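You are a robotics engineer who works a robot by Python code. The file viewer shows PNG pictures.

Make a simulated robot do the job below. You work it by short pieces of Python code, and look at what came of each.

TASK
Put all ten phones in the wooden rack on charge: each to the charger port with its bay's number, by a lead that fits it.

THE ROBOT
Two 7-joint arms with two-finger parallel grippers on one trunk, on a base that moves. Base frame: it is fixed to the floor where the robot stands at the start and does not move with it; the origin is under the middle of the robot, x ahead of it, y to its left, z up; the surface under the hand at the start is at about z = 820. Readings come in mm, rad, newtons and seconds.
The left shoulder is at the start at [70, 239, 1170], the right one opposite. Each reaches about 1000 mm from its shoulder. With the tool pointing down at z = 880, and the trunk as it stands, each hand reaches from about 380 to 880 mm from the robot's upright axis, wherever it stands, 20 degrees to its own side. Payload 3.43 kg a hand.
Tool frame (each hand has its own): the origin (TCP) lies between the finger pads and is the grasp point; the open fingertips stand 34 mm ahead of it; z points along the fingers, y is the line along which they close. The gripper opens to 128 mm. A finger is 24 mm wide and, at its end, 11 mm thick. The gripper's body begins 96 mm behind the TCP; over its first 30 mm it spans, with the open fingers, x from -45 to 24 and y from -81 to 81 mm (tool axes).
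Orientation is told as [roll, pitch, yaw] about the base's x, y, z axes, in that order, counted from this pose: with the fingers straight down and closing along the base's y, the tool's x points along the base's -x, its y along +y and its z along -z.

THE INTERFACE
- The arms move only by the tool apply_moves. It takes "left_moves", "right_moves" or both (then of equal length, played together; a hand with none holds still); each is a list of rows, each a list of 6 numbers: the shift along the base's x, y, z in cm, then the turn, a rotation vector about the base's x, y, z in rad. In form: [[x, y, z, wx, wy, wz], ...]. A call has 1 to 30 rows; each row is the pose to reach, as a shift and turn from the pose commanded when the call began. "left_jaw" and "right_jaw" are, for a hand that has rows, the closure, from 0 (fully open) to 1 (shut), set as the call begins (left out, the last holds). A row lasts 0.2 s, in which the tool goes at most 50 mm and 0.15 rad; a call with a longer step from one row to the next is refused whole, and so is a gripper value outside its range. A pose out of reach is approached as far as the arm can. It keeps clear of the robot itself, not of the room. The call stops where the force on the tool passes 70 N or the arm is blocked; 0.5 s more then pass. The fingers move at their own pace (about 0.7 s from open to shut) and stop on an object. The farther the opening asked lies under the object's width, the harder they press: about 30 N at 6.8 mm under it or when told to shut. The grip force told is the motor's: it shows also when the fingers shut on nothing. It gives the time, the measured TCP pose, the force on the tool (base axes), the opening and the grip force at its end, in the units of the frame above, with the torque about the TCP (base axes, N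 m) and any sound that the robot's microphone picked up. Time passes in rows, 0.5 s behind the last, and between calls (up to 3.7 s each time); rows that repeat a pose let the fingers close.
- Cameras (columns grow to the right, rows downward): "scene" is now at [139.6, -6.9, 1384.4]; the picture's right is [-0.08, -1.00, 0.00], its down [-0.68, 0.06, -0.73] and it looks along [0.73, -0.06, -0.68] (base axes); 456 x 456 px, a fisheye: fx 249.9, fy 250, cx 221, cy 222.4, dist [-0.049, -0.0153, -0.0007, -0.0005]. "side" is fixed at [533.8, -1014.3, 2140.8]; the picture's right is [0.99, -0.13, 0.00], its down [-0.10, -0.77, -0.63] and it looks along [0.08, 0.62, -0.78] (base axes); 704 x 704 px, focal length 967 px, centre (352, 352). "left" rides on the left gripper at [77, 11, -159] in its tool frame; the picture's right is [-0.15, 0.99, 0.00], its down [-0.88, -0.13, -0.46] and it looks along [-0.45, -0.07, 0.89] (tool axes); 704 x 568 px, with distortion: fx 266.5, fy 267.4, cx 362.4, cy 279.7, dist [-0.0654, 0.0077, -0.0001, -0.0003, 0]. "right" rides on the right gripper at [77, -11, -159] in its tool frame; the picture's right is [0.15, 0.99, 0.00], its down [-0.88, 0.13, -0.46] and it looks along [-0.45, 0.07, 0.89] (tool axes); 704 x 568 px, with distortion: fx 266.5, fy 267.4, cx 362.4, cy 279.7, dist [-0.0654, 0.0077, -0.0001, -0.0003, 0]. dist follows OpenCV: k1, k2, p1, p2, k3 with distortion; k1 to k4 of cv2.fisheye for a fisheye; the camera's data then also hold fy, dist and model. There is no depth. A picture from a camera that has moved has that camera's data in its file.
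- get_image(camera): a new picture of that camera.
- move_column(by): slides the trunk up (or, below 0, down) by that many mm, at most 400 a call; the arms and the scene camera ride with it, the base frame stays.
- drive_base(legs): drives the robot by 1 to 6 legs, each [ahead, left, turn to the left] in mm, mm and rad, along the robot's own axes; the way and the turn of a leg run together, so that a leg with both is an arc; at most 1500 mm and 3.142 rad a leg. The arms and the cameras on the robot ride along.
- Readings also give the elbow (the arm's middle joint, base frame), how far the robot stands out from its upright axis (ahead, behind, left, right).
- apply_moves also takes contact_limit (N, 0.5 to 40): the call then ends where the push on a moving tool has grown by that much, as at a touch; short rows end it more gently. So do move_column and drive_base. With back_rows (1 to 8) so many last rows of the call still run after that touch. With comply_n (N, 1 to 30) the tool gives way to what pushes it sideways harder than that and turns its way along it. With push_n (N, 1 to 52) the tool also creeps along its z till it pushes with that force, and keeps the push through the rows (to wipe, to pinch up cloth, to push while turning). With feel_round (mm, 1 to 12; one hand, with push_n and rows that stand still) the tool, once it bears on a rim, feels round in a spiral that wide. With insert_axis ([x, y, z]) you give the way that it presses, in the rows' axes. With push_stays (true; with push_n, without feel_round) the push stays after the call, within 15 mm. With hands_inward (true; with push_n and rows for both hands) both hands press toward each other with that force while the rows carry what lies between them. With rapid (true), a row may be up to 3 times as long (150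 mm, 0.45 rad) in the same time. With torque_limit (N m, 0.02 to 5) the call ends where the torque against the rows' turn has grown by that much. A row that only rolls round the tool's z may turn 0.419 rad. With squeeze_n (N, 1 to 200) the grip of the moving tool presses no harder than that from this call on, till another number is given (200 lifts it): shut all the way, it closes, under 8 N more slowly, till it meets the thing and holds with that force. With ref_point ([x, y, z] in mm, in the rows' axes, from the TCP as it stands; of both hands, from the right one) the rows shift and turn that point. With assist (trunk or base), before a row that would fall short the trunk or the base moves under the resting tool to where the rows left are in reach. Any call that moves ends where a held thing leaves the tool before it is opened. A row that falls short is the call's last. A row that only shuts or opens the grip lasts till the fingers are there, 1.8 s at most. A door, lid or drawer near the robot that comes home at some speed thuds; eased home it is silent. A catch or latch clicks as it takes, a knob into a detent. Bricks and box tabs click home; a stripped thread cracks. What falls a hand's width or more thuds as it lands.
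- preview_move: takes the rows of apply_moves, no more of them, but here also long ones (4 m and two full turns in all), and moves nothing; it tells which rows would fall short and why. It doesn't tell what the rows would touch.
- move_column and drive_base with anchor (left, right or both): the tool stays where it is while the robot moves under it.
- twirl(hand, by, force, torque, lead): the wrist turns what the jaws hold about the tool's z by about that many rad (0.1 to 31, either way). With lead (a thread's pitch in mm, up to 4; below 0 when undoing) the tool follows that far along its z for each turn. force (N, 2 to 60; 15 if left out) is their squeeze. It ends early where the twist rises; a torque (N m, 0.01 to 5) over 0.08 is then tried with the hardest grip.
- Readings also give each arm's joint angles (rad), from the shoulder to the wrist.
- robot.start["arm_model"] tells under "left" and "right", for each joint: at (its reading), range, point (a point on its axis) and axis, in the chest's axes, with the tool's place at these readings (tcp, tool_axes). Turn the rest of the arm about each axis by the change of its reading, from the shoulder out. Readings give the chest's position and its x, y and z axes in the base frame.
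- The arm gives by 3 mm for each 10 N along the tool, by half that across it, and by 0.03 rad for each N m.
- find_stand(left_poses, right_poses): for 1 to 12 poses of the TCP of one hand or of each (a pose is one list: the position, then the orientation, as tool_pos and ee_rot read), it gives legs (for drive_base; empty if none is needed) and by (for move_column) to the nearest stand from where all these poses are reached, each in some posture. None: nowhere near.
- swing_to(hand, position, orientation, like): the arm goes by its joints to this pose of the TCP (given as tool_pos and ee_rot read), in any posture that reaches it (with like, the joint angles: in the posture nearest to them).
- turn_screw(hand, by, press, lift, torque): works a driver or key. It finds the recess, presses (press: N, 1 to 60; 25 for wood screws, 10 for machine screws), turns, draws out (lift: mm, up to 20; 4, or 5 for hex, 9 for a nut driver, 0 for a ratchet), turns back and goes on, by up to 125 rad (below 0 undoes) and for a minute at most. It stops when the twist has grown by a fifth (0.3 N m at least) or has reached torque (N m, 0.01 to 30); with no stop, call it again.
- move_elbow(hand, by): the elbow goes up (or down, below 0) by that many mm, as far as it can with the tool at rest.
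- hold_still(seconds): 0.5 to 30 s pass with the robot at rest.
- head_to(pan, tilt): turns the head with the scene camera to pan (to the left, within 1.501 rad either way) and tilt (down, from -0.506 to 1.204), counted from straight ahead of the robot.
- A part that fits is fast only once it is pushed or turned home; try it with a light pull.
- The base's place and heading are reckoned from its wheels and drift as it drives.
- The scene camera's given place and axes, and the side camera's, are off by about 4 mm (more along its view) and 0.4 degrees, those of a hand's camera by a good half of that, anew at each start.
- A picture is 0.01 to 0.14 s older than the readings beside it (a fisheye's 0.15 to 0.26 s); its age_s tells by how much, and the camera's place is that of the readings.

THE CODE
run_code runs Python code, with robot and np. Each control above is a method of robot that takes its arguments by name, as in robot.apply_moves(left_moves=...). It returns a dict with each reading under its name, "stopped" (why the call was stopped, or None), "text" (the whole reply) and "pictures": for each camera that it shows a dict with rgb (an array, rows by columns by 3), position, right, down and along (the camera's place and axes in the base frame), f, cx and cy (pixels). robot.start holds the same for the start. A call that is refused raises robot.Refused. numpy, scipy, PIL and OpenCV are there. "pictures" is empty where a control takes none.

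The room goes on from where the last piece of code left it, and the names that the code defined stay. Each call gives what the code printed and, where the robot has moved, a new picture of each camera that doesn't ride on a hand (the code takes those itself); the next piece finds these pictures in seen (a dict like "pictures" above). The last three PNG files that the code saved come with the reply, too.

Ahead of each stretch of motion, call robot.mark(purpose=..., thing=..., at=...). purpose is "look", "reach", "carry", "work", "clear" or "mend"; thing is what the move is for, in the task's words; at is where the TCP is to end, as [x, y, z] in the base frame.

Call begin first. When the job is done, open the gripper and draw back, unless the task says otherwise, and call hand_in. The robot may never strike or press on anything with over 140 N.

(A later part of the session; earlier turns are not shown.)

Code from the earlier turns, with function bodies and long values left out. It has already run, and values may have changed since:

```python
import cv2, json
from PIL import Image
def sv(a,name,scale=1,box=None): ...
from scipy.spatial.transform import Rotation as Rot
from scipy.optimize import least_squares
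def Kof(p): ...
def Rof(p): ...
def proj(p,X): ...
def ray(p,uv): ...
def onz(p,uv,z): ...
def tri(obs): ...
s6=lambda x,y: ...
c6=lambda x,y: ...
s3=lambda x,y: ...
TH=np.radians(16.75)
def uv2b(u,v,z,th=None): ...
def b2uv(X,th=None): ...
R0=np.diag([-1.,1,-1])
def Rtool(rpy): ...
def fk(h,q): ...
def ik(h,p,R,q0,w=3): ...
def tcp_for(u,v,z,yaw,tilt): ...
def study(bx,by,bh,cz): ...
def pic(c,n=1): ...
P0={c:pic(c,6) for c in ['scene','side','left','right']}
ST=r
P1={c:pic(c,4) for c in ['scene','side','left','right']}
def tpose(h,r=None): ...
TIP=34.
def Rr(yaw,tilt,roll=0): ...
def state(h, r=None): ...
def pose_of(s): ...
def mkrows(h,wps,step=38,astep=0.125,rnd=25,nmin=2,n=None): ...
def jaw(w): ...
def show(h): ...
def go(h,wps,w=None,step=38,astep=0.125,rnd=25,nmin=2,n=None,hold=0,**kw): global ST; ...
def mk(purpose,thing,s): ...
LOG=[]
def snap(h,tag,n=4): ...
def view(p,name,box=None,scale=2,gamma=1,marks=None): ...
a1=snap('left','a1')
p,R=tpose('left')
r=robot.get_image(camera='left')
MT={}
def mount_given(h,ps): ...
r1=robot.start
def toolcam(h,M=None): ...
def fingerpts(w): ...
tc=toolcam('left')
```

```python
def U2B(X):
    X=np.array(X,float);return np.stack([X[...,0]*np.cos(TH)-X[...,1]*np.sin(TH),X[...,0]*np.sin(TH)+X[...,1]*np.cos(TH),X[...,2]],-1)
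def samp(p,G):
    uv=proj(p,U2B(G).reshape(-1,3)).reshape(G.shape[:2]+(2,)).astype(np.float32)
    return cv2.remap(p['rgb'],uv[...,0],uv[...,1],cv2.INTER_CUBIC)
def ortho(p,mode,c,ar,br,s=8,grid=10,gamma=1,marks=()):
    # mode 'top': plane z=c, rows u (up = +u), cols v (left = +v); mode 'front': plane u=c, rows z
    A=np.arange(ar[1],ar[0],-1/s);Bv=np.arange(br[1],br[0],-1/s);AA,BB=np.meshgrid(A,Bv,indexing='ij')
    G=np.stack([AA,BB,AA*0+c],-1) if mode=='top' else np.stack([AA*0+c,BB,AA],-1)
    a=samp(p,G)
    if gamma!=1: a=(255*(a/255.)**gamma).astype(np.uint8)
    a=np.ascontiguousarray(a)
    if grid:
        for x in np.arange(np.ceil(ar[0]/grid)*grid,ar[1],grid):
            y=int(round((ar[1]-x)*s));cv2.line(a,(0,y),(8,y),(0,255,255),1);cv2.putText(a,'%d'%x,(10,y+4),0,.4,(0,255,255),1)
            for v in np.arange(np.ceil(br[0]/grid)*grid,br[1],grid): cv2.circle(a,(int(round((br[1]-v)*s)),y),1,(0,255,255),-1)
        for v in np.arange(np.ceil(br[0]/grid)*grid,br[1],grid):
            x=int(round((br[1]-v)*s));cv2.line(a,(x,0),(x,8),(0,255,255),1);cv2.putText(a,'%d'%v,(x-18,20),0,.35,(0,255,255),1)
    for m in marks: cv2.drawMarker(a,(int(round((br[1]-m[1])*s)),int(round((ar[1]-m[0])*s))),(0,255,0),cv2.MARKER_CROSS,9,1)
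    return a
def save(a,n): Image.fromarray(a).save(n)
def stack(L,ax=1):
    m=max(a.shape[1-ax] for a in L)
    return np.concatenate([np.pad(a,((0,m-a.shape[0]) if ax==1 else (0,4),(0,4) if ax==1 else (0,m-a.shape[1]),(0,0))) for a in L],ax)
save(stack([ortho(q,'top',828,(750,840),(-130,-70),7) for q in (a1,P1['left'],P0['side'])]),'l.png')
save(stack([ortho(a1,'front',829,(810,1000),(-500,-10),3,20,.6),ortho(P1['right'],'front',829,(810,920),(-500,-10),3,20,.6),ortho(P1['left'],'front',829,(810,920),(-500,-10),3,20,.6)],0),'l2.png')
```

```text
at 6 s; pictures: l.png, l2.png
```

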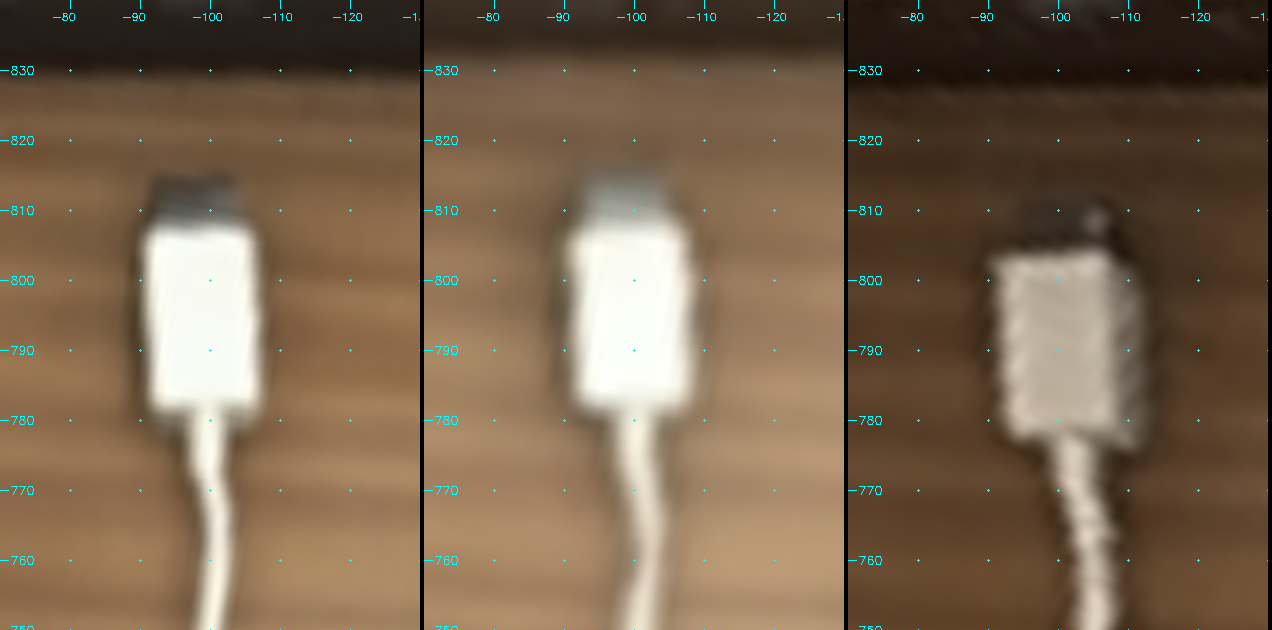

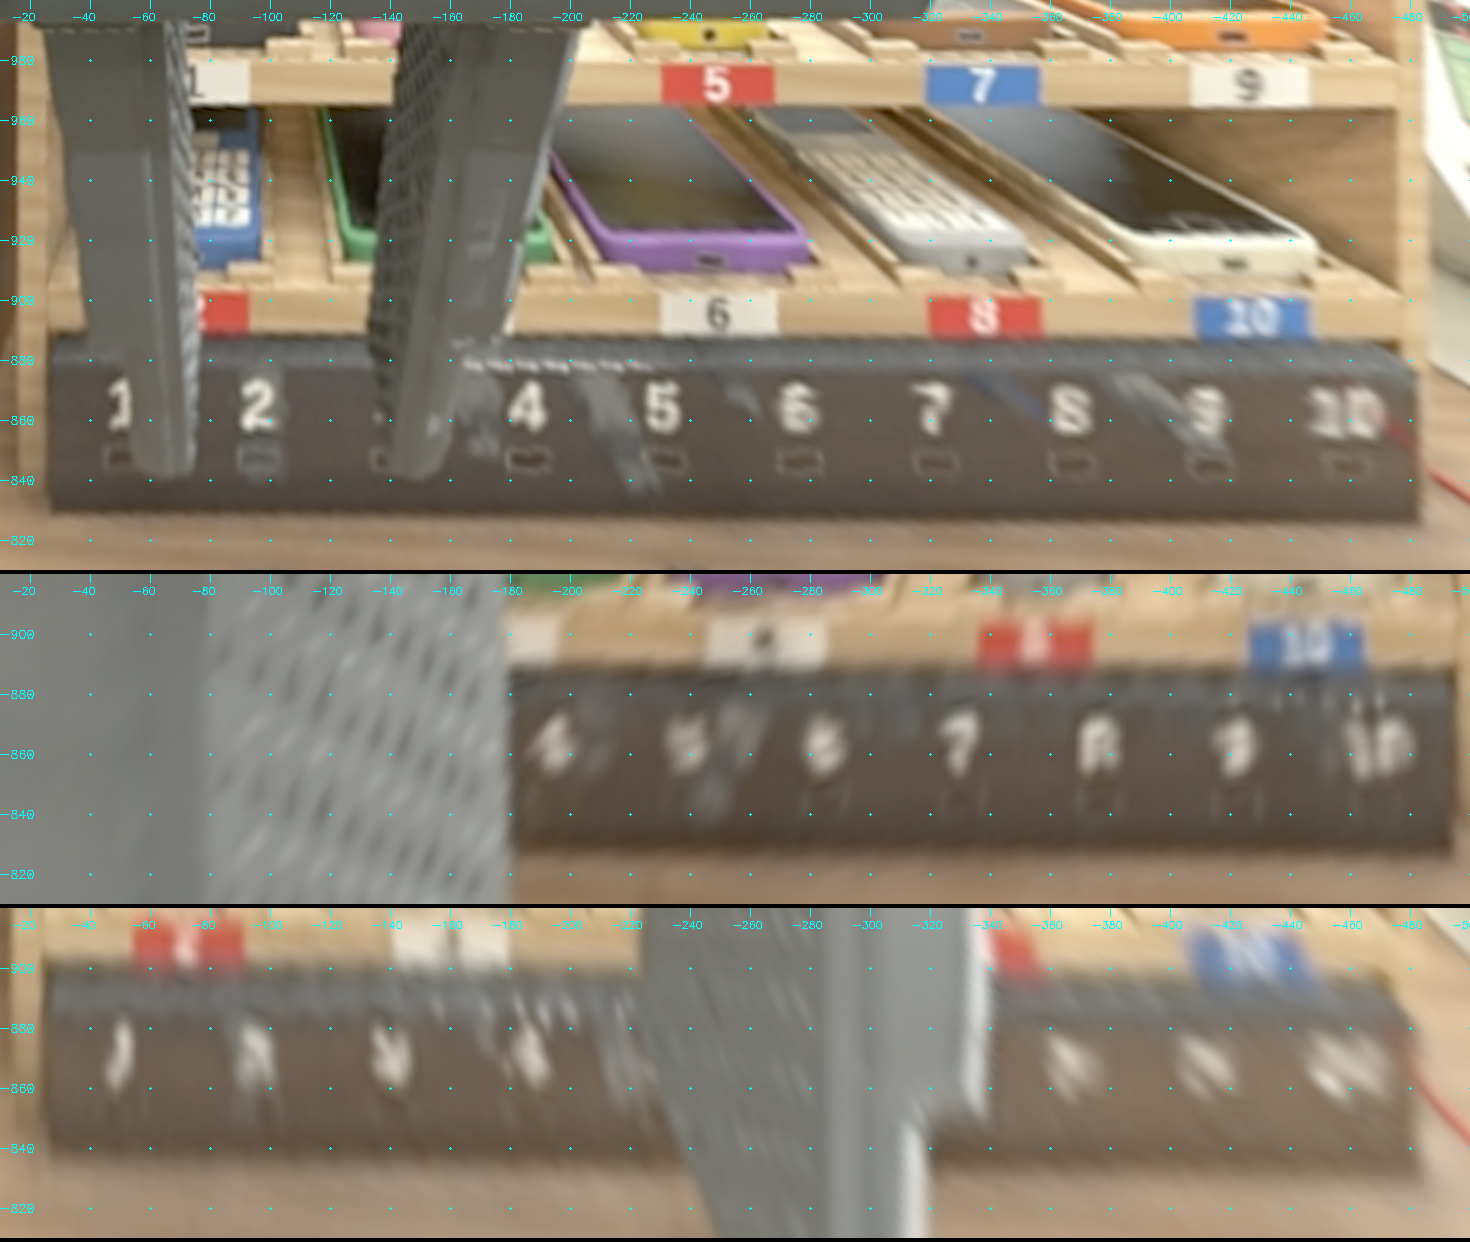

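```python
CMD={h:state(h) for h in ('left','right')}
def mkrows(h,wps,step=38,astep=0.125,rnd=25,nmin=2,n=None):
    W=np.array([CMD[h]]+[np.r_[w,0][:6] for w in wps],float)
    pts=[W[0]]
    for i in range(1,len(W)-1):
        a,b,c=W[i-1],W[i],W[i+1]
        fa=min(.45,rnd/max(np.linalg.norm((b-a)[:3]),1e-6));fc=min(.45,rnd/max(np.linalg.norm((c-b)[:3]),1e-6))
        A=b+(a-b)*fa;Cc=b+(c-b)*fc
        pts+=list(np.linspace(pts[-1],A,30)[1:])
        pts+=[(1-t)**2*A+2*t*(1-t)*b+t*t*Cc for t in np.linspace(0,1,20)[1:]]
    pts+=list(np.linspace(pts[-1],W[-1],30)[1:]);pts=np.array(pts)
    ps=[pose_of(s) for s in pts]
    d=[max(np.linalg.norm(ps[i+1][0]-ps[i][0])/step,np.linalg.norm(Rot.from_matrix(ps[i+1][1]@ps[i][1].T).as_rotvec())/astep,1e-9) for i in range(len(ps)-1)]
    s=np.r_[0,np.cumsum(d)];L=s[-1]
    N=n or max(nmin,int(np.ceil(L+(1.6 if L>2 else .8))))
    w=np.ones(N)
    if N>=3: w[0]=.6;w[-1]=.4
    if N>=5: w[-2]=.75
    t=np.cumsum(w)/w.sum()*L
    p0,Rs=pose_of(W[0]);rows=[]
    for x in t:
        q=np.array([np.interp(x,s,pts[:,k]) for k in range(6)]);p,R=pose_of(q)
        rows.append(np.r_[(p-p0)/10,Rot.from_matrix(R@Rs.T).as_rotvec()].round(5).tolist())
    return rows
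def show(h):
    f=b2uv(ST[h+'_wrist_force'])
    print(h,'t',ST['time_s'],'st',state(h),'err',state(h)-CMD[h],'F',f,'w',ST[h+'_grip_width'],'g',ST[h+'_grasp_force'],'stop:',ST['stopped'])
    ex=[l for l in ST['text'].split('\n') if not any(l.startswith(k) for k in ('time_s','left_','right_','trunk','robot x','stands','chest','head','left joints allow','right joints allow'))]
    if ex: print('   ',ex)
def go(h,wps,w=None,step=38,astep=0.125,rnd=25,nmin=2,n=None,hold=0,**kw):
    global ST
    rows=mkrows(h,wps,step,astep,rnd,nmin,n);rows+=[rows[-1]]*hold
    a={h+'_moves':rows}
    if w is not None: a[h+'_jaw']=jaw(w)
    ST=robot.apply_moves(**a,**kw)
    CMD[h]=np.array(np.r_[wps[-1],0][:6],float)
    show(h)
    if ST['stopped'] or 'push_n' in kw: CMD[h]=state(h)
    return ST
def campose(p):
    # hand state implied by the picture's camera pose
    t,Rm=MT[p['hand']];R=Rof(p).T@Rm;pos=p['position']-R@t
    return state(p['hand'],{p['hand']+'_tool_pos':pos,p['hand']+'_ee_rot':Rot.from_matrix(R@R0).as_euler('xyz')})
def snap(h,tag,n=4):
    p=pic(h,n);p['tag']=tag;p['hand']=h;p['st']=state(h);p['cmd']=CMD[h].copy();p['w']=ST[h+'_grip_width'];p['tp']=tpose(h);LOG.append(p)
    print('  snap',tag,campose(p));return p
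a1['cmd']=CMD['left'].copy()
go('left',[[786,-99,850,2,22]],w=30)
a2=snap('left','a2');view(a2,'l.png',(230,160,500,360),5,gamma=.7)
save(stack([ortho(q,'top',828,(750,840),(-130,-70),7) for q in (a1,a2)]),'l2.png')
```

```text
left t 7.9 st [785.43 -98.78 852.15   2.05  21.89   0.16] err [-0.57  0.22  2.15  0.05 -0.11  0.16] F [0.75 0.4  0.2 ] w 30.4 g 0.0 stop: None
  snap a2 [ 785.13 -100.74  852.61    2.02   21.97    0.17]
at 8 s; pictures: scene, side, l.png, l2.png
```

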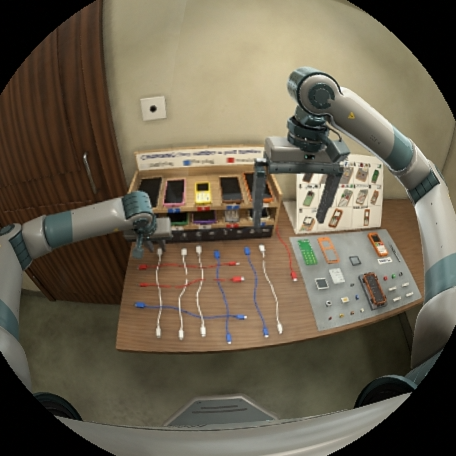

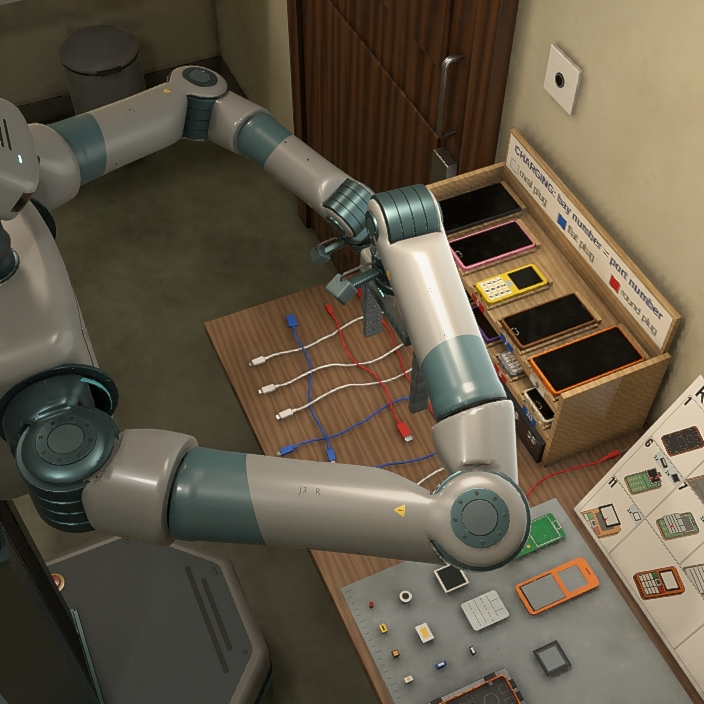

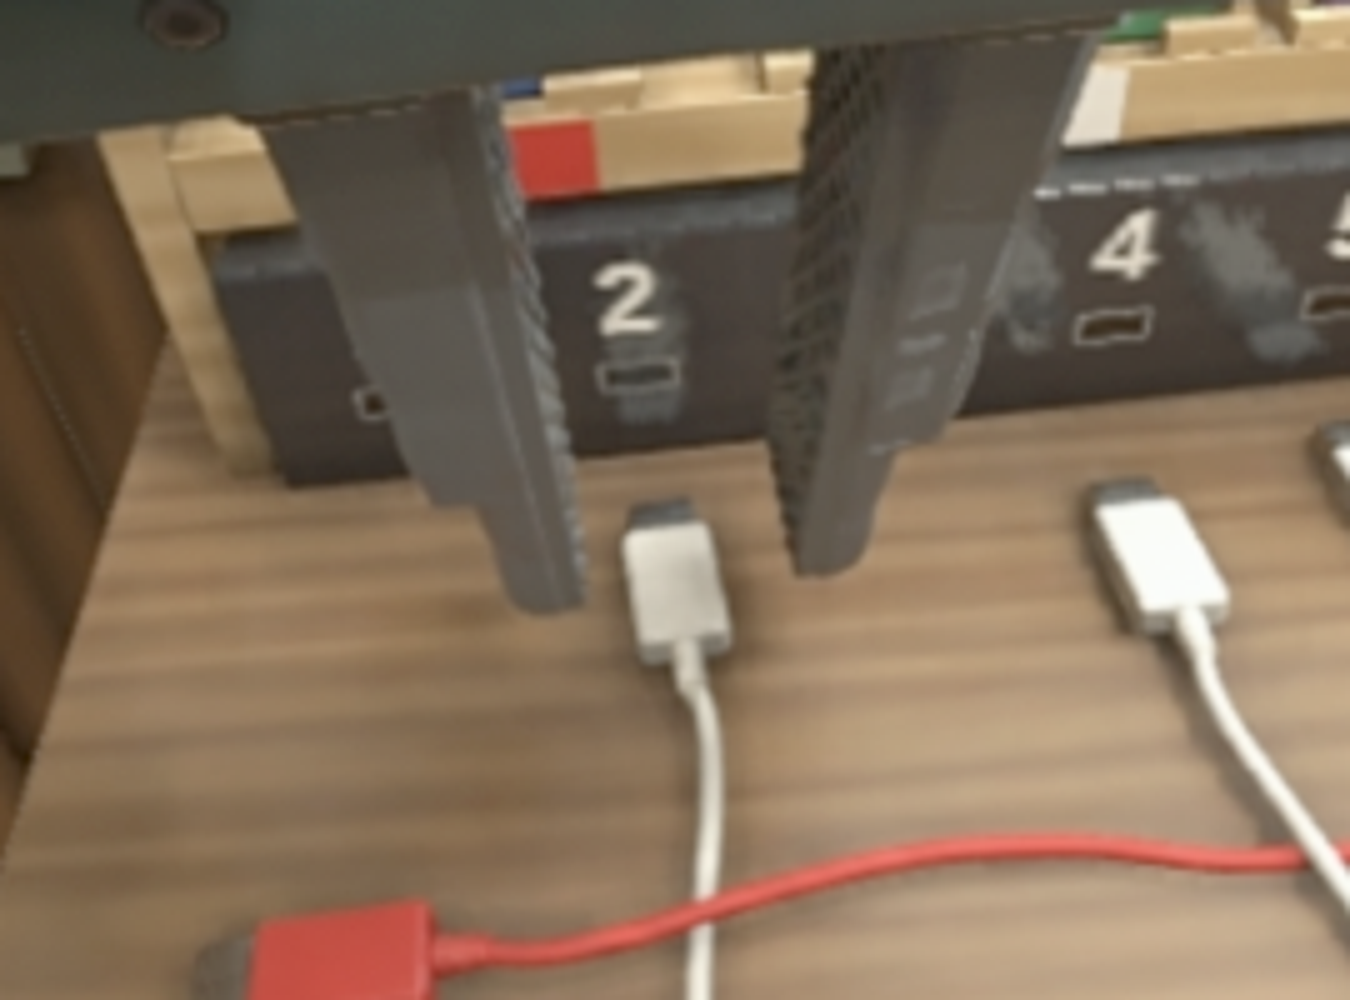

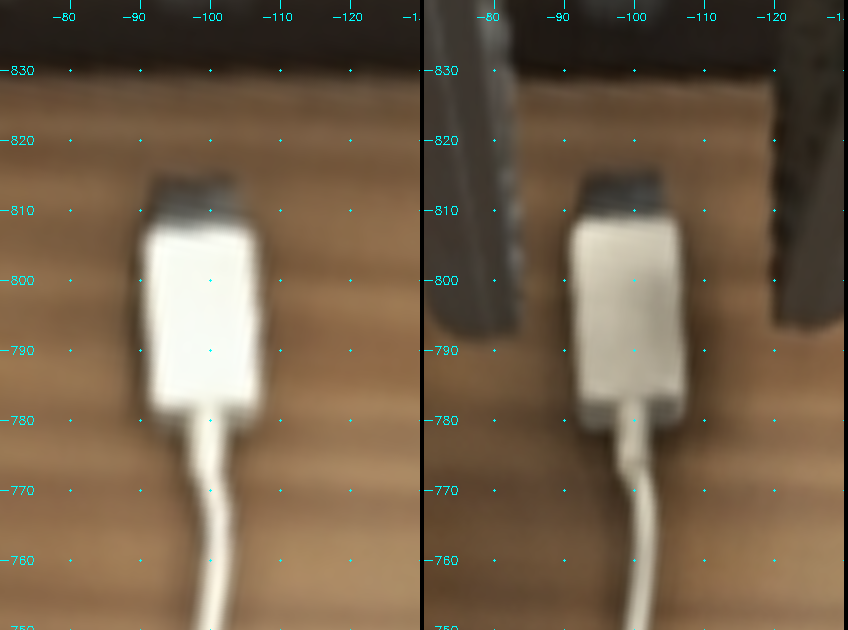

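```python
def rowsto(h,states):
    p0,Rs=pose_of(CMD[h]);rows=[]
    for q in states:
        p,R=pose_of(np.r_[q,0][:6]);rows.append(np.r_[(p-p0)/10,Rot.from_matrix(R@Rs.T).as_rotvec()].round(5).tolist())
    return rows
def run(h,states,w=None,**kw):
    global ST
    a={h+'_moves':rowsto(h,states)}
    if w is not None: a[h+'_jaw']=jaw(w)
    ST=robot.apply_moves(**a,**kw);CMD[h]=np.array(np.r_[states[-1],0][:6],float);show(h)
    if ST['stopped'] or 'push_n' in kw: CMD[h]=state(h)
    return ST
sts=[[790,-98.5,842,2.5,22],[793.5,-98.2,833,2.5,22],[794,-98.2,828,2.5,22]]+[[794,-98.2,z,2.5,22] for z in np.arange(827,818.5,-1)]
run('left',sts,contact_limit=2.5)
print(ST['text'])
a3=snap('left','a3');view(a3,'l.png',(290,190,440,330),8,gamma=.7)
```

```text
left t 11.2 st [796.16 -98.05 823.24   2.44  21.83  -0.  ] err [ 2.16  0.15  4.24 -0.06 -0.17 -0.  ] F [-0.18  0.79  0.  ] w 30.3 g 0.2 stop: stopped in row 12 (left hand): the force on the tool changed by as much as was asked; the commanded pose now lies on the row's line, as far along as the tool got
    ["stopped in row 12 (left hand): the force on the tool changed by as much as was asked; the commanded pose now lies on the row's line, as far along as the tool got"]
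time_s: 11.2
left_tool_pos: [778.7, 131.4, 854.8]
left_ee_rot: [0.0, -0.381, 0.335]
left_wrist_force: [-0.4, 0.7, 0.0]
left_torque: [0.0, 0.02, -0.03]
left_grip_width: 30.3
left_grasp_force: 0.2
left_joint angles: [1.244, 0.588, -1.571, 1.731, -2.244, 1.312, -1.855]
left_elbow: [457.1, 334.3, 1131.0]
right_tool_pos: [695.3, -240.3, 1157.6]
right_ee_rot: [-0.001, 0.003, 0.286]
right_wrist_force: [0.0, -1.4, -0.3]
right_torque: [0.03, 0.0, -0.01]
right_grip_width: 128.2
right_grasp_force: 0.0
right_joint angles: [1.557, 0.651, -1.114, 2.089, -1.349, 1.963, -1.662]
right_elbow: [719.2, -550.6, 1264.3]
left joints allow a turn about the tool's z of: [1.571, -5.585]
trunk travel left (down, up): [-732.0, 208.0]
robot x, y, heading: [175.4, -214.0, 0.29]
stands out: [702.0, 299.0, 519.0, 557.0]
chest position: [178.8, -212.4, 1251.4]
chest axes: [[0.959, 0.2834, -0.0044], [-0.2834, 0.959, 0.0001], [0.0042, 0.0012, 1.0]]
head pan, tilt: [-0.084, 0.749]
stopped in row 12 (left hand): the force on the tool changed by as much as was asked; the commanded pose now lies on the row's line, as far along as the tool got
  snap a3 [794.87 -98.5  824.87   2.49  22.03  -0.01]
at 11 s; pictures: scene, side, l.png
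```

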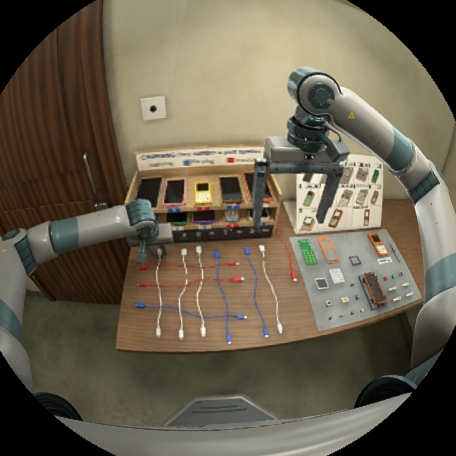

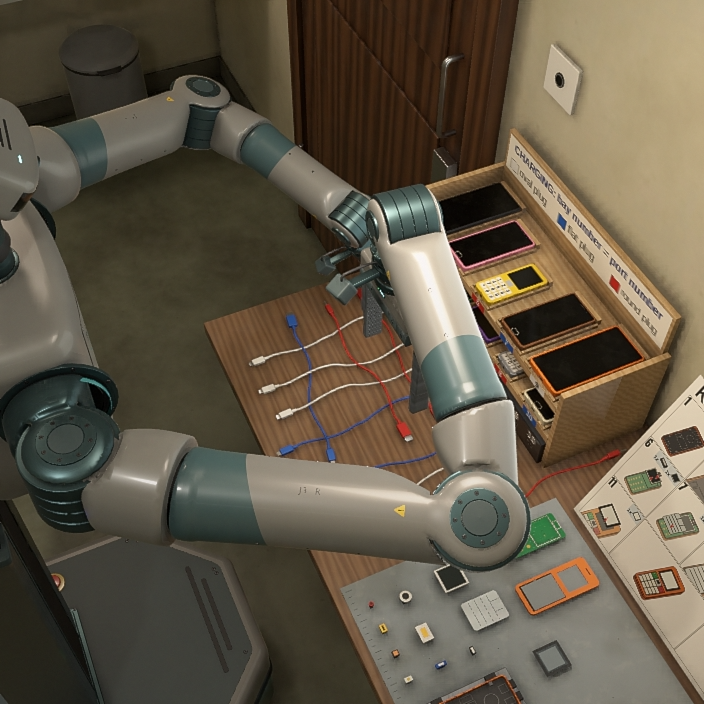

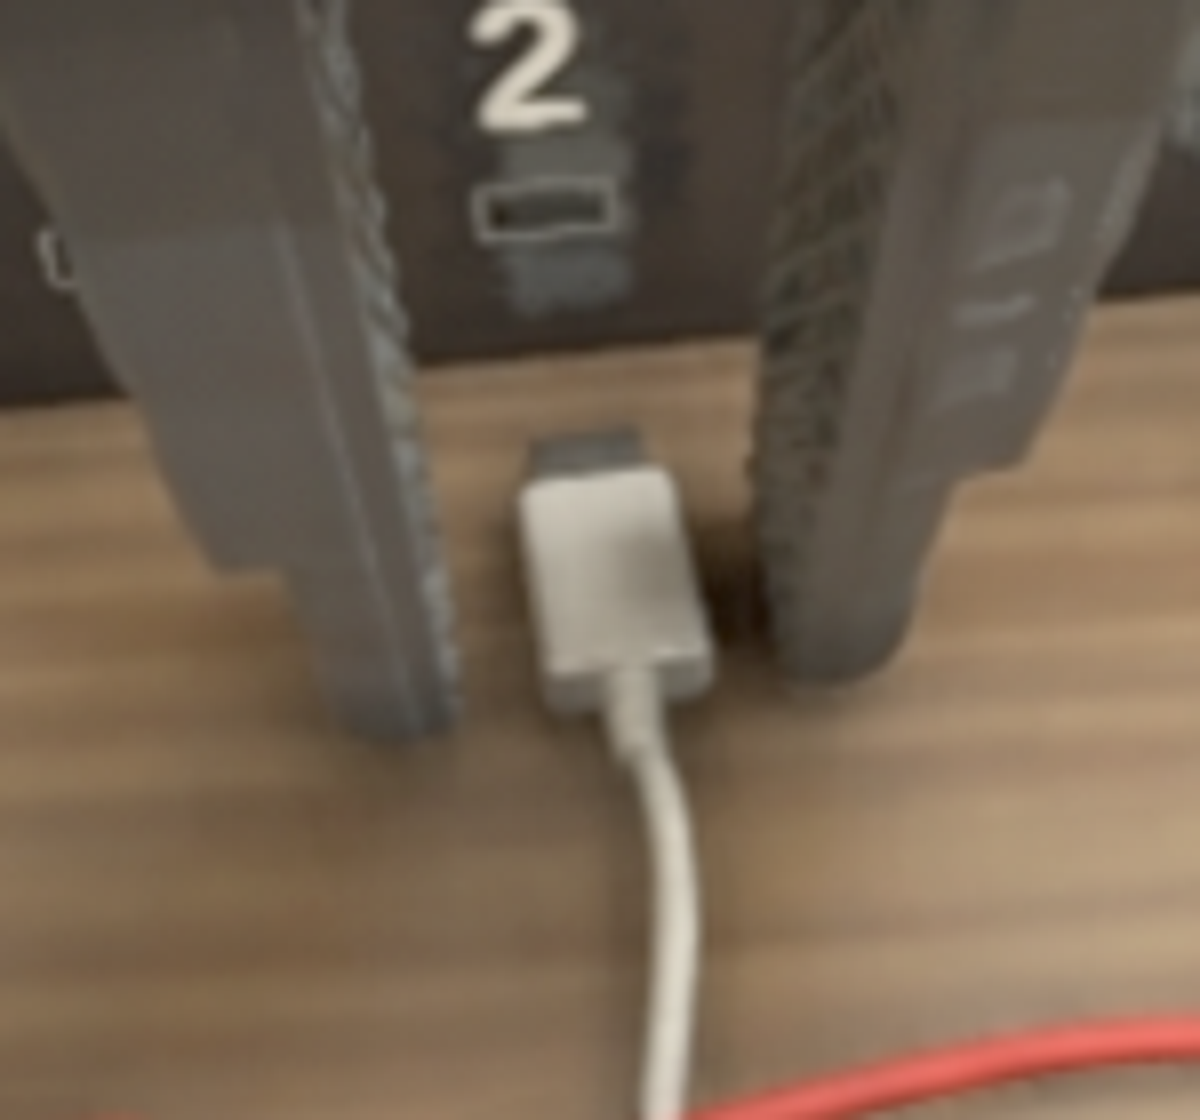

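```python
from scipy.ndimage import gaussian_filter
from scipy.optimize import minimize
def fmask(p,extra=0):
    # True where the gripper itself hides the view
    h=p['hand'];tc=toolcam(h);w=p['w']/2;m=np.zeros((568,704),np.uint8)
    for s in(-1,1):
        for (z0,z1,t0,t1) in[(34,5,11,11),(8,-40,19,23),(-40,-96,23,23)]:
            pts=[[x,s*(w+t),z] for x in(-13,13) for z,tt in((z0,t0),(z1,t1)) for t in(-.3,tt)]
            cv2.fillConvexPoly(m,cv2.convexHull(proj(tc,pts).round().astype(np.int32)),1)
    e=proj(tc,[[25,y,-96] for y in np.linspace(-85,85,15)]);e=e[np.argsort(e[:,0])]
    cv2.fillPoly(m,[np.r_[e,[[703,568],[0,568]]].round().astype(np.int32)],1)
    if extra: m=cv2.dilate(m,np.ones((2*extra+1,)*2,np.uint8))
    return m>0
def planexy(p,uvs,u0):
    d=b2uv(ray(p,uvs));o=b2uv(p['position']);t=(u0-o[0])/d[:,0];return o[1]+t*d[:,1],o[2]+t*d[:,2]
def sdf_rr(x,y,a,b,r):
    qx=np.abs(x)-a+r;qy=np.abs(y)-b+r
    return np.hypot(np.maximum(qx,0),np.maximum(qy,0))+np.minimum(np.maximum(qx,qy),0)-r
def fitport(p,X,a=6.9,b=3.1,rr=.3,rim=.5,srch=3,mask=None,ss=3,blur=.75,marg=3.,free=False,col=False):
    c=proj(p,U2B([[X[0],X[1]+i*(a+marg+srch),X[2]+j*(b+marg+srch)] for i in(-1,1) for j in(-1,1)]))
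    x0,y0=np.floor(c.min(0)).astype(int)-1;x1,y1=np.ceil(c.max(0)).astype(int)+2
    if x0<0 or y0<0 or x1>704 or y1>568: return None
    gx,gy=np.meshgrid((np.arange((x1-x0)*ss)+.5)/ss-.5+x0,(np.arange((y1-y0)*ss)+.5)/ss-.5+y0)
    V,Z=planexy(p,np.c_[gx.ravel(),gy.ravel()],X[0]);V=V.reshape(gx.shape);Z=Z.reshape(gx.shape)
    I=p['rgb'][y0:y1,x0:x1].astype(float).mean(2);ok=np.ones(I.shape,bool) if mask is None else ~mask[y0:y1,x0:x1]
    Vc=V[ss//2::ss,ss//2::ss];Zc=Z[ss//2::ss,ss//2::ss];px=np.abs(np.gradient(Z,axis=0)).mean()+1e-3
    def cost(q,cen=None,full=False):
        aa,bb=(q[2],q[3]) if len(q)>2 else (a,b)
        d=sdf_rr(V-q[0],Z-q[1],aa,bb,min(rr,aa,bb))
        f=lambda A:gaussian_filter(A,blur*ss)[ss//2::ss,ss//2::ss]
        T1=f(np.exp(-.5*(d/max(rim*.6,px*.7))**2));T2=f(1/(1+np.exp(np.clip(d/(px*.4),-30,30))))
        cen=q if cen is None else cen
        W=(np.abs(Vc-cen[0])<a+marg)&(np.abs(Zc-cen[1])<b+marg);fr=(W&ok).sum()/max(W.sum(),1);W&=ok
        if W.sum()<15: return (1.,0,[0,0]) if full else 1.
        B0=np.c_[np.ones(W.sum()),Vc[W]-X[1],Zc[W]-X[2]];A=np.c_[T1[W],T2[W],B0]
        s=np.linalg.lstsq(A,I[W],rcond=None)[0];r=((A@s-I[W])**2).sum();r0=((B0@np.linalg.lstsq(B0,I[W],rcond=None)[0]-I[W])**2).sum()
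        e=r/r0 if (s[0]>0 or col) and s[1]<2 else 1.
        return (e,fr,s[:2]) if full else e
    g=[(X[1]+i,X[2]+j) for i in np.arange(-srch,srch+.1,1.) for j in np.arange(-srch,srch+.1,1.)]
    q=np.array(min(g,key=cost));q0=q.copy()
    if free: q=np.r_[q,a,b]
    o=minimize(lambda x:cost(x,q0),q,method='Nelder-Mead',options=dict(xatol=.02,fatol=1e-4,initial_simplex=np.r_[[q],q+.5*np.eye(len(q))]))
    e,fr,s=cost(o.x,q0,True)
    return dict(v=o.x[0],z=o.x[1],size=o.x[2:],e=e,fr=fr,s=s,uv=proj(p,U2B([X[0],o.x[0],o.x[1]]))[0])
for q in (a1,a2,a3):
    m=fmask(q,1)
    for k in range(10):
        f=fitport(q,[835,-52.5-46*k,839],mask=m,free=True)
        if f: print(q['tag'],k+1,round(f['v'],2),round(f['z'],2),f['size'],round(f['e'],2),round(f['fr'],2),f['s'])
a=a3['rgb'].copy();a[fmask(a3)]//=2;save(stack([a[::-1,::-1],ortho(a3,'front',835,(810,880),(-300,-20),3,10,.6)],0),'l.png')
```

```text
a1 1 -50.7 840.74 [6.68 3.33] 0.06 0.47 [48.9  -9.75]
a1 2 -96.31 840.39 [6.44 3.34] 0.23 1.0 [50.02  2.  ]
a1 3 -142.36 840.04 [6.86 3.78] 0.04 0.19 [72.99 -1.52]
a1 4 -188.63 839.91 [7.03 2.85] 0.16 1.0 [ 77.57 -22.76]
a1 5 -235.4 839.6 [6.27 2.16] 0.3 1.0 [ 69.18 -41.53]
a1 6 -281.5 839.2 [7.07 2.95] 0.12 1.0 [ 61.16 -13.61]
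a1 7 -328.18 838.7 [6.8 2.5] 0.12 1.0 [ 51.98 -19.78]
a1 8 -374.85 838.15 [6.93 2.7 ] 0.16 1.0 [ 54.23 -19.77]
a1 9 -421.99 837.64 [6.58 3.42] 0.18 1.0 [ 57.45 -14.54]
a1 10 -469.07 837.52 [7.05 2.83] 0.28 1.0 [ 50.25 -13.75]
a2 1 -55.5 836.0 [6.9 3.1] 1.0 0 [0, 0]
a2 2 -96.93 841.93 [6.92 3.14] 0.2 1.0 [87.43 -9.16]
a2 3 -147.5 836.0 [6.9 3.1] 1.0 0 [0, 0]
a2 4 -188.4 841.35 [6.9  3.16] 0.09 0.89 [129.39 -12.63]
a2 5 -234.18 841.16 [6.94 2.95] 0.14 1.0 [103.24 -17.75]
a2 6 -280.48 840.88 [6.92 3.19] 0.05 1.0 [ 93.25 -12.39]
a2 7 -326.71 840.6 [6.85 3.01] 0.1 1.0 [ 78.48 -12.89]
a2 8 -373.22 840.33 [6.91 2.99] 0.09 1.0 [ 81.09 -11.94]
a2 9 -420.54 840.59 [6.38 2.84] 0.61 1.0 [54.19  0.97]
a2 10 -466.56 839.82 [6.86 3.06] 0.11 1.0 [ 72.89 -13.07]
a3 1 -55.5 836.0 [6.9 3.1] 1.0 0 [0, 0]
a3 2 -96.34 842.9 [6.85 3.12] 0.27 1.0 [87.64 -7.19]
a3 3 -147.5 836.0 [6.9 3.1] 1.0 0 [0, 0]
a3 4 -187.85 842.66 [6.91 3.13] 0.06 0.96 [119.9  -12.74]
a3 5 -233.79 842.49 [6.86 2.97] 0.07 1.0 [114.37 -15.14]
a3 6 -279.95 842.4 [6.93 3.07] 0.07 1.0 [115.64 -12.1 ]
a3 7 -326.25 842.29 [6.81 3.1 ] 0.09 1.0 [ 78.66 -13.51]
a3 8 -372.7 842.24 [6.88 2.94] 0.05 1.0 [ 85.85 -13.64]
a3 9 -419.2 842.11 [6.67 2.94] 0.3 1.0 [ 81.66 -18.78]
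at 11 s; pictures: l.png
```

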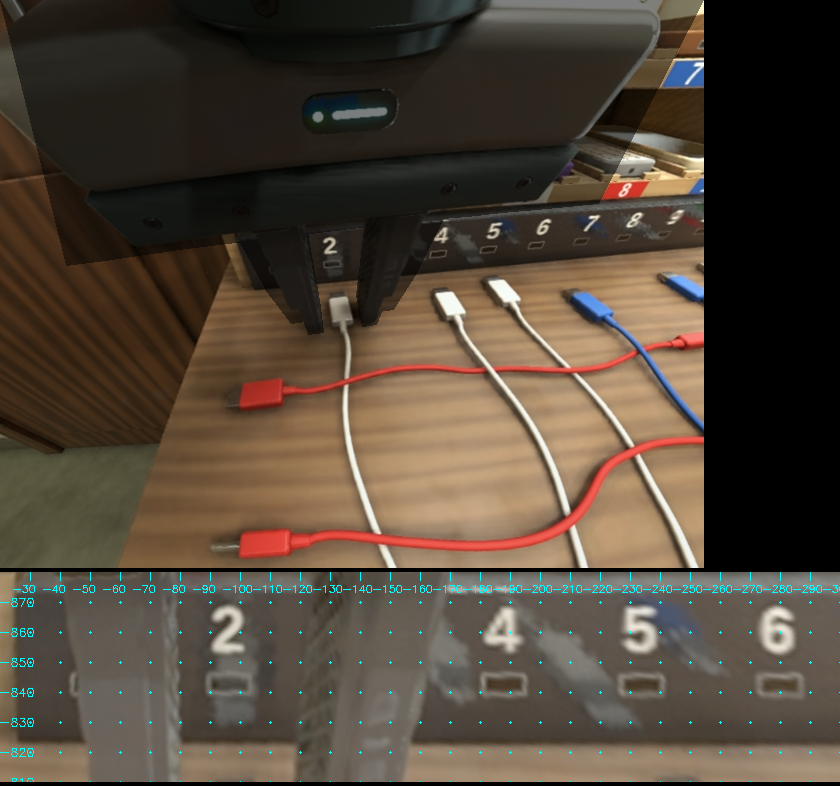

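```python
UF=835.;ZP=840.
PORT={k:np.array([UF,-51.-46*(k-1),ZP]) for k in range(1,11)}
def adj(p,x):
    q=dict(p);q['position']=p['position']+U2B(np.array(x[:3]));R=Rof(p)@Rot.from_rotvec(U2B(np.array(x[3:6]))).as_matrix().T
    q['right'],q['down'],q['along']=R;return q
X0={'left':np.zeros(6),'right':np.zeros(6)}
def solve(p,obs,x0,sp=3.,sr=(.004,.0015,.006)):
    X=U2B(np.array([o[0] for o in obs]));uv=np.array([o[1] for o in obs]);w=np.array([o[2] for o in obs])[:,None]
    f=lambda x:np.r_[((proj(adj(p,x),X)-uv)*w).ravel(),(x[:3]-x0[:3])/sp,(x[3:]-x0[3:])/np.array(sr)]
    s=least_squares(f,x0,loss='soft_l1',x_scale=[1,1,1,.003,.003,.003]);cov=np.linalg.inv(s.jac.T@s.jac)
    return s.x,proj(adj(p,s.x),X)-uv,cov
def loc(p,skip=(),verb=True):
    m=fmask(p,1);x=X0[p['hand']].copy();q=adj(p,x)
    for it in range(2):
        obs=[];ks=[]
        for k,X in PORT.items():
            if k in skip: continue
            c=proj(q,U2B(X))[0]
            if not(8<c[0]<696 and 8<c[1]<560) or m[int(c[1]),int(c[0])]: continue
            f=fitport(q,X,mask=m,srch=4 if it==0 else 1)
            if f and f['e']<.4 and f['fr']>.7: obs.append((X,f['uv'],1/(.05+.5*f['e'])));ks.append(k)
        if len(obs)<2: print('too few');return q
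        x,res,cov=solve(p,obs,X0[p['hand']]);q=adj(p,x)
    p['obs']=obs;p['x']=x;q['obs']=obs
    if verb: print(p['tag'],'ports',ks,'dx',x[:3],'drot',np.degrees(x[3:]),'rms',res.std().round(2),'hand',campose(q))
    return q
L1,L2,L3=[loc(q) for q in (a1,a2,a3)]
for q in (L1,L2,L3):
    a=ortho(q,'front',835,(810,835),(-290,-200),10,0).astype(float).mean((1,2));g=np.gradient(a);print('edge z',835-np.argmax(g)/10)
save(stack([ortho(q,'top',828,(765,840),(-120,-78),10,5) for q in (L1,L2,L3)]),'l2.png')
```

```text
a1 ports [2, 4, 5, 6, 7, 8, 9, 10] dx [ 0.03 -2.31 -0.71] drot [-0.01  0.    0.42] rms 0.1 hand [741.34 -99.97 959.64   0.44  21.98   0.06]
a2 ports [2, 4, 5, 6, 7, 8, 10] dx [-1.88 -1.6  -0.31] drot [0.03 0.   0.43] rms 0.04 hand [ 783.27 -101.2   852.28    2.45   21.97    0.2 ]
a3 ports [2, 4, 5, 6, 7, 8, 9] dx [-1.61 -2.23 -1.65] drot [0.14 0.01 0.38] rms 0.04 hand [793.26 -99.4  823.2    2.88  22.03   0.14]
edge z 819.6
edge z 819.8
edge z 819.6
at 11 s; pictures: l2.png
```

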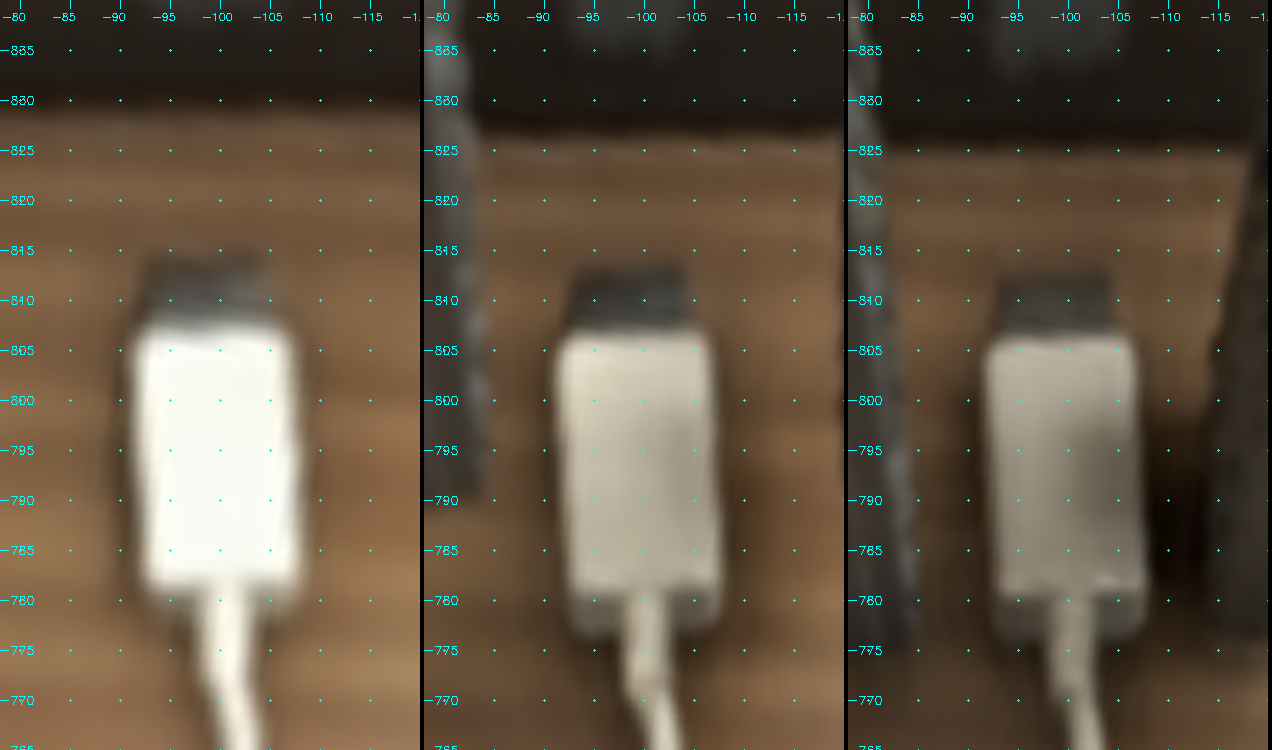

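```python
save(stack([stack([ortho(q,'top',z,(712,745),(-72,-18),9,5,.7) for q in (L1,L2,L3)]) for z in (820,826,828)],0),'l.png')
save(stack([stack([ortho(q,'top',z,(765,815),(-200,-168),10,5,1) for q in (L1,L2,L3)]) for z in (826,828)],0),'l2.png')
for q in (L1,L2,L3): print(b2uv(q['position']))
```

```text
[ 599.42  -90.59 1109.59]
[ 641.16  -97.18 1002.29]
[650.97 -96.29 973.05]
at 11 s; pictures: l.png, l2.png
```

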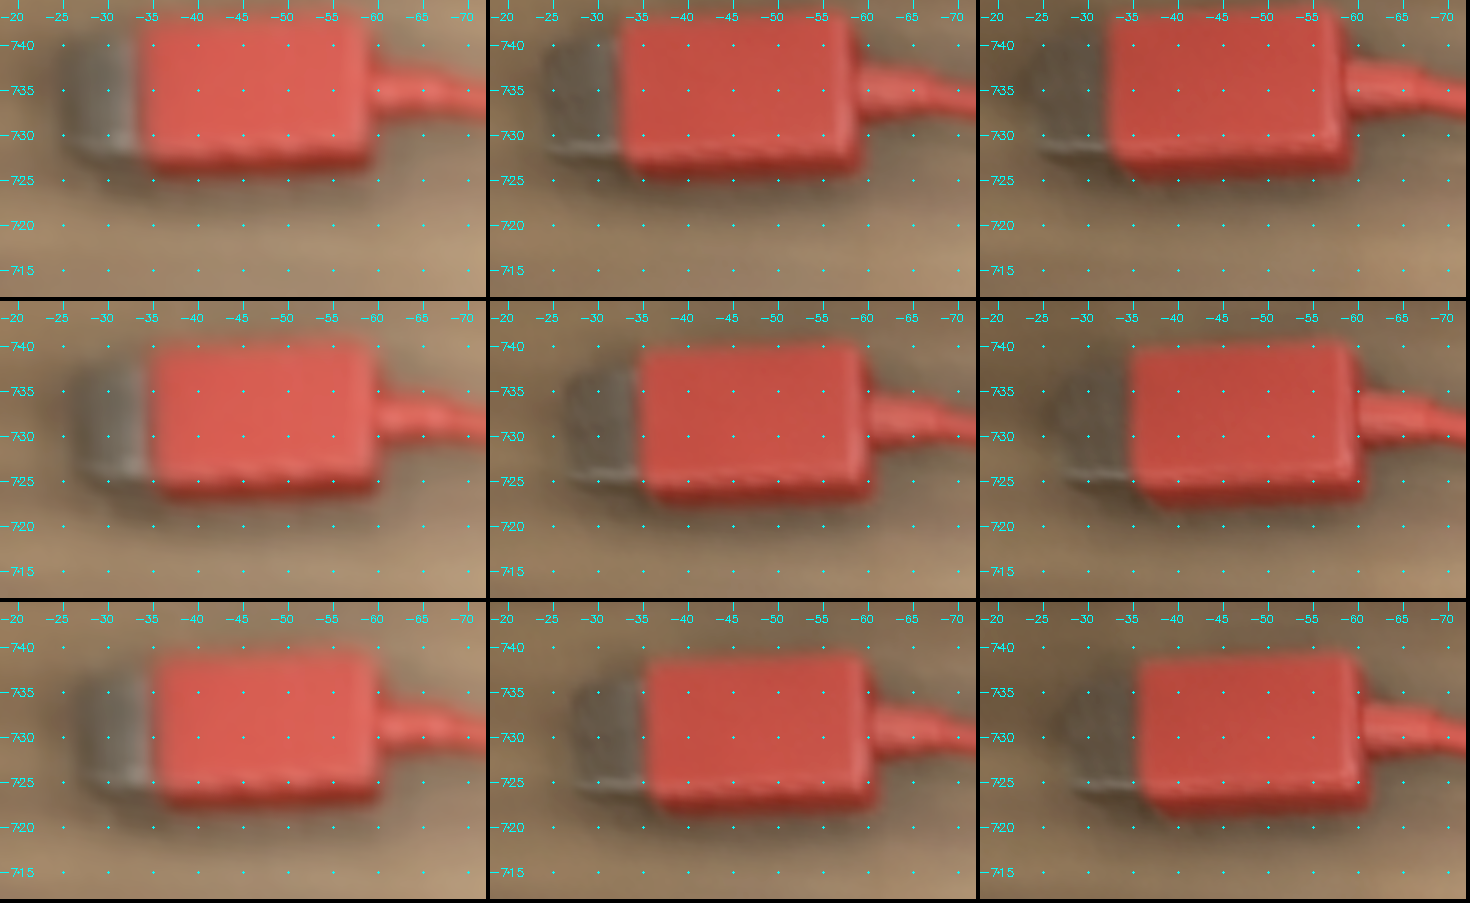

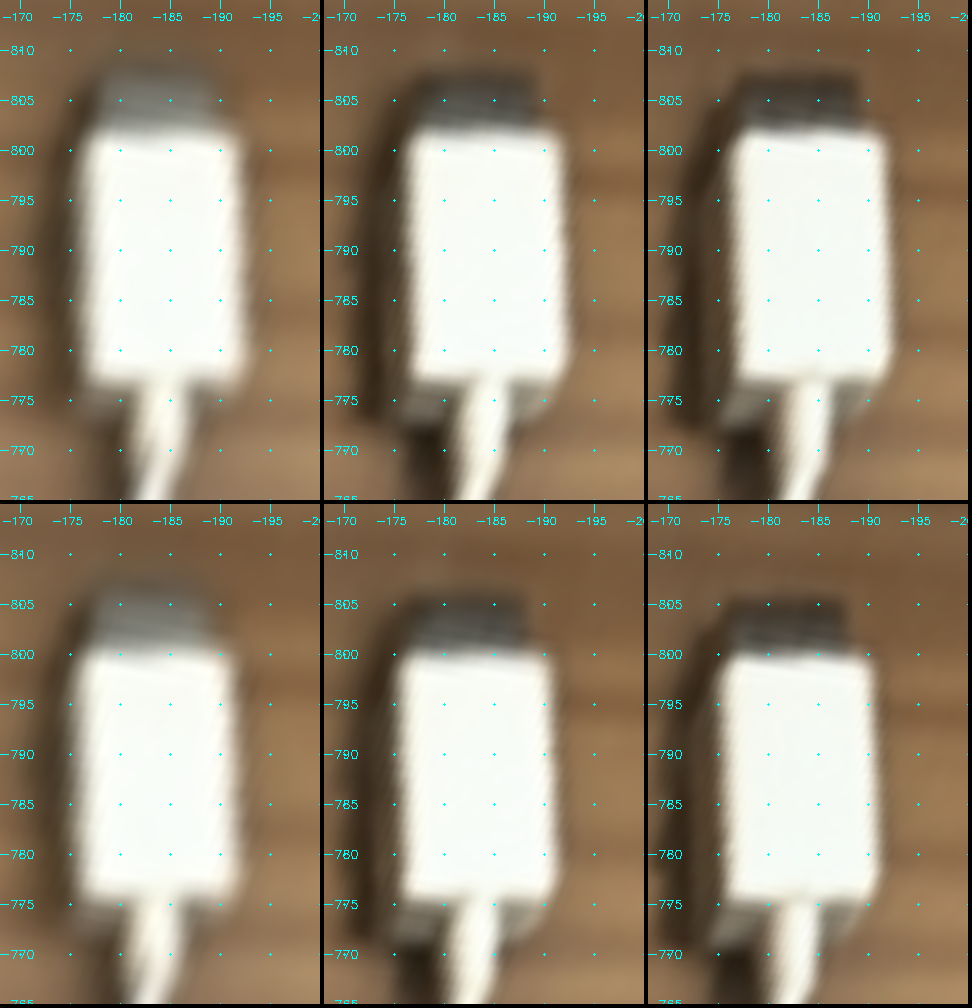

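```python
def grain(q,z,ar,br):
    a=ortho(q,'top',z,ar,br,4,0).astype(float).mean(2).mean(1);return a-gaussian_filter(a,20)
for ar,br in [((745,822),(-170,-140)),((745,822),(-222,-200)),((675,715),(-95,-50)),((675,720),(-170,-115)),((745,822),(-45,-15))]:
    zs=np.arange(812,826,.2);o=[]
    for A,B in((L1,L3),(L1,L2)):
        c=[np.corrcoef(grain(A,z,ar,br),grain(B,z,ar,br))[0,1] for z in zs];o+=[zs[np.argmax(c)],max(c)]
    print(ar,br,np.round(o,2))
view(a3,'l.png',(330,225,400,300),16,gamma=.8)
view(a3,'l2.png',(410,150,490,200),16,gamma=.6)
```

```text
(745, 822) (-170, -140) [817.6    0.98 817.4    0.99]
(745, 822) (-222, -200) [817.8    0.99 817.     0.99]
(675, 715) (-95, -50) [822.6    0.99 824.4    0.98]
(675, 720) (-170, -115) [820.8    1.   823.8    0.99]
(745, 822) (-45, -15) [818.4    0.99 817.     0.99]
at 11 s; pictures: l.png, l2.png
```

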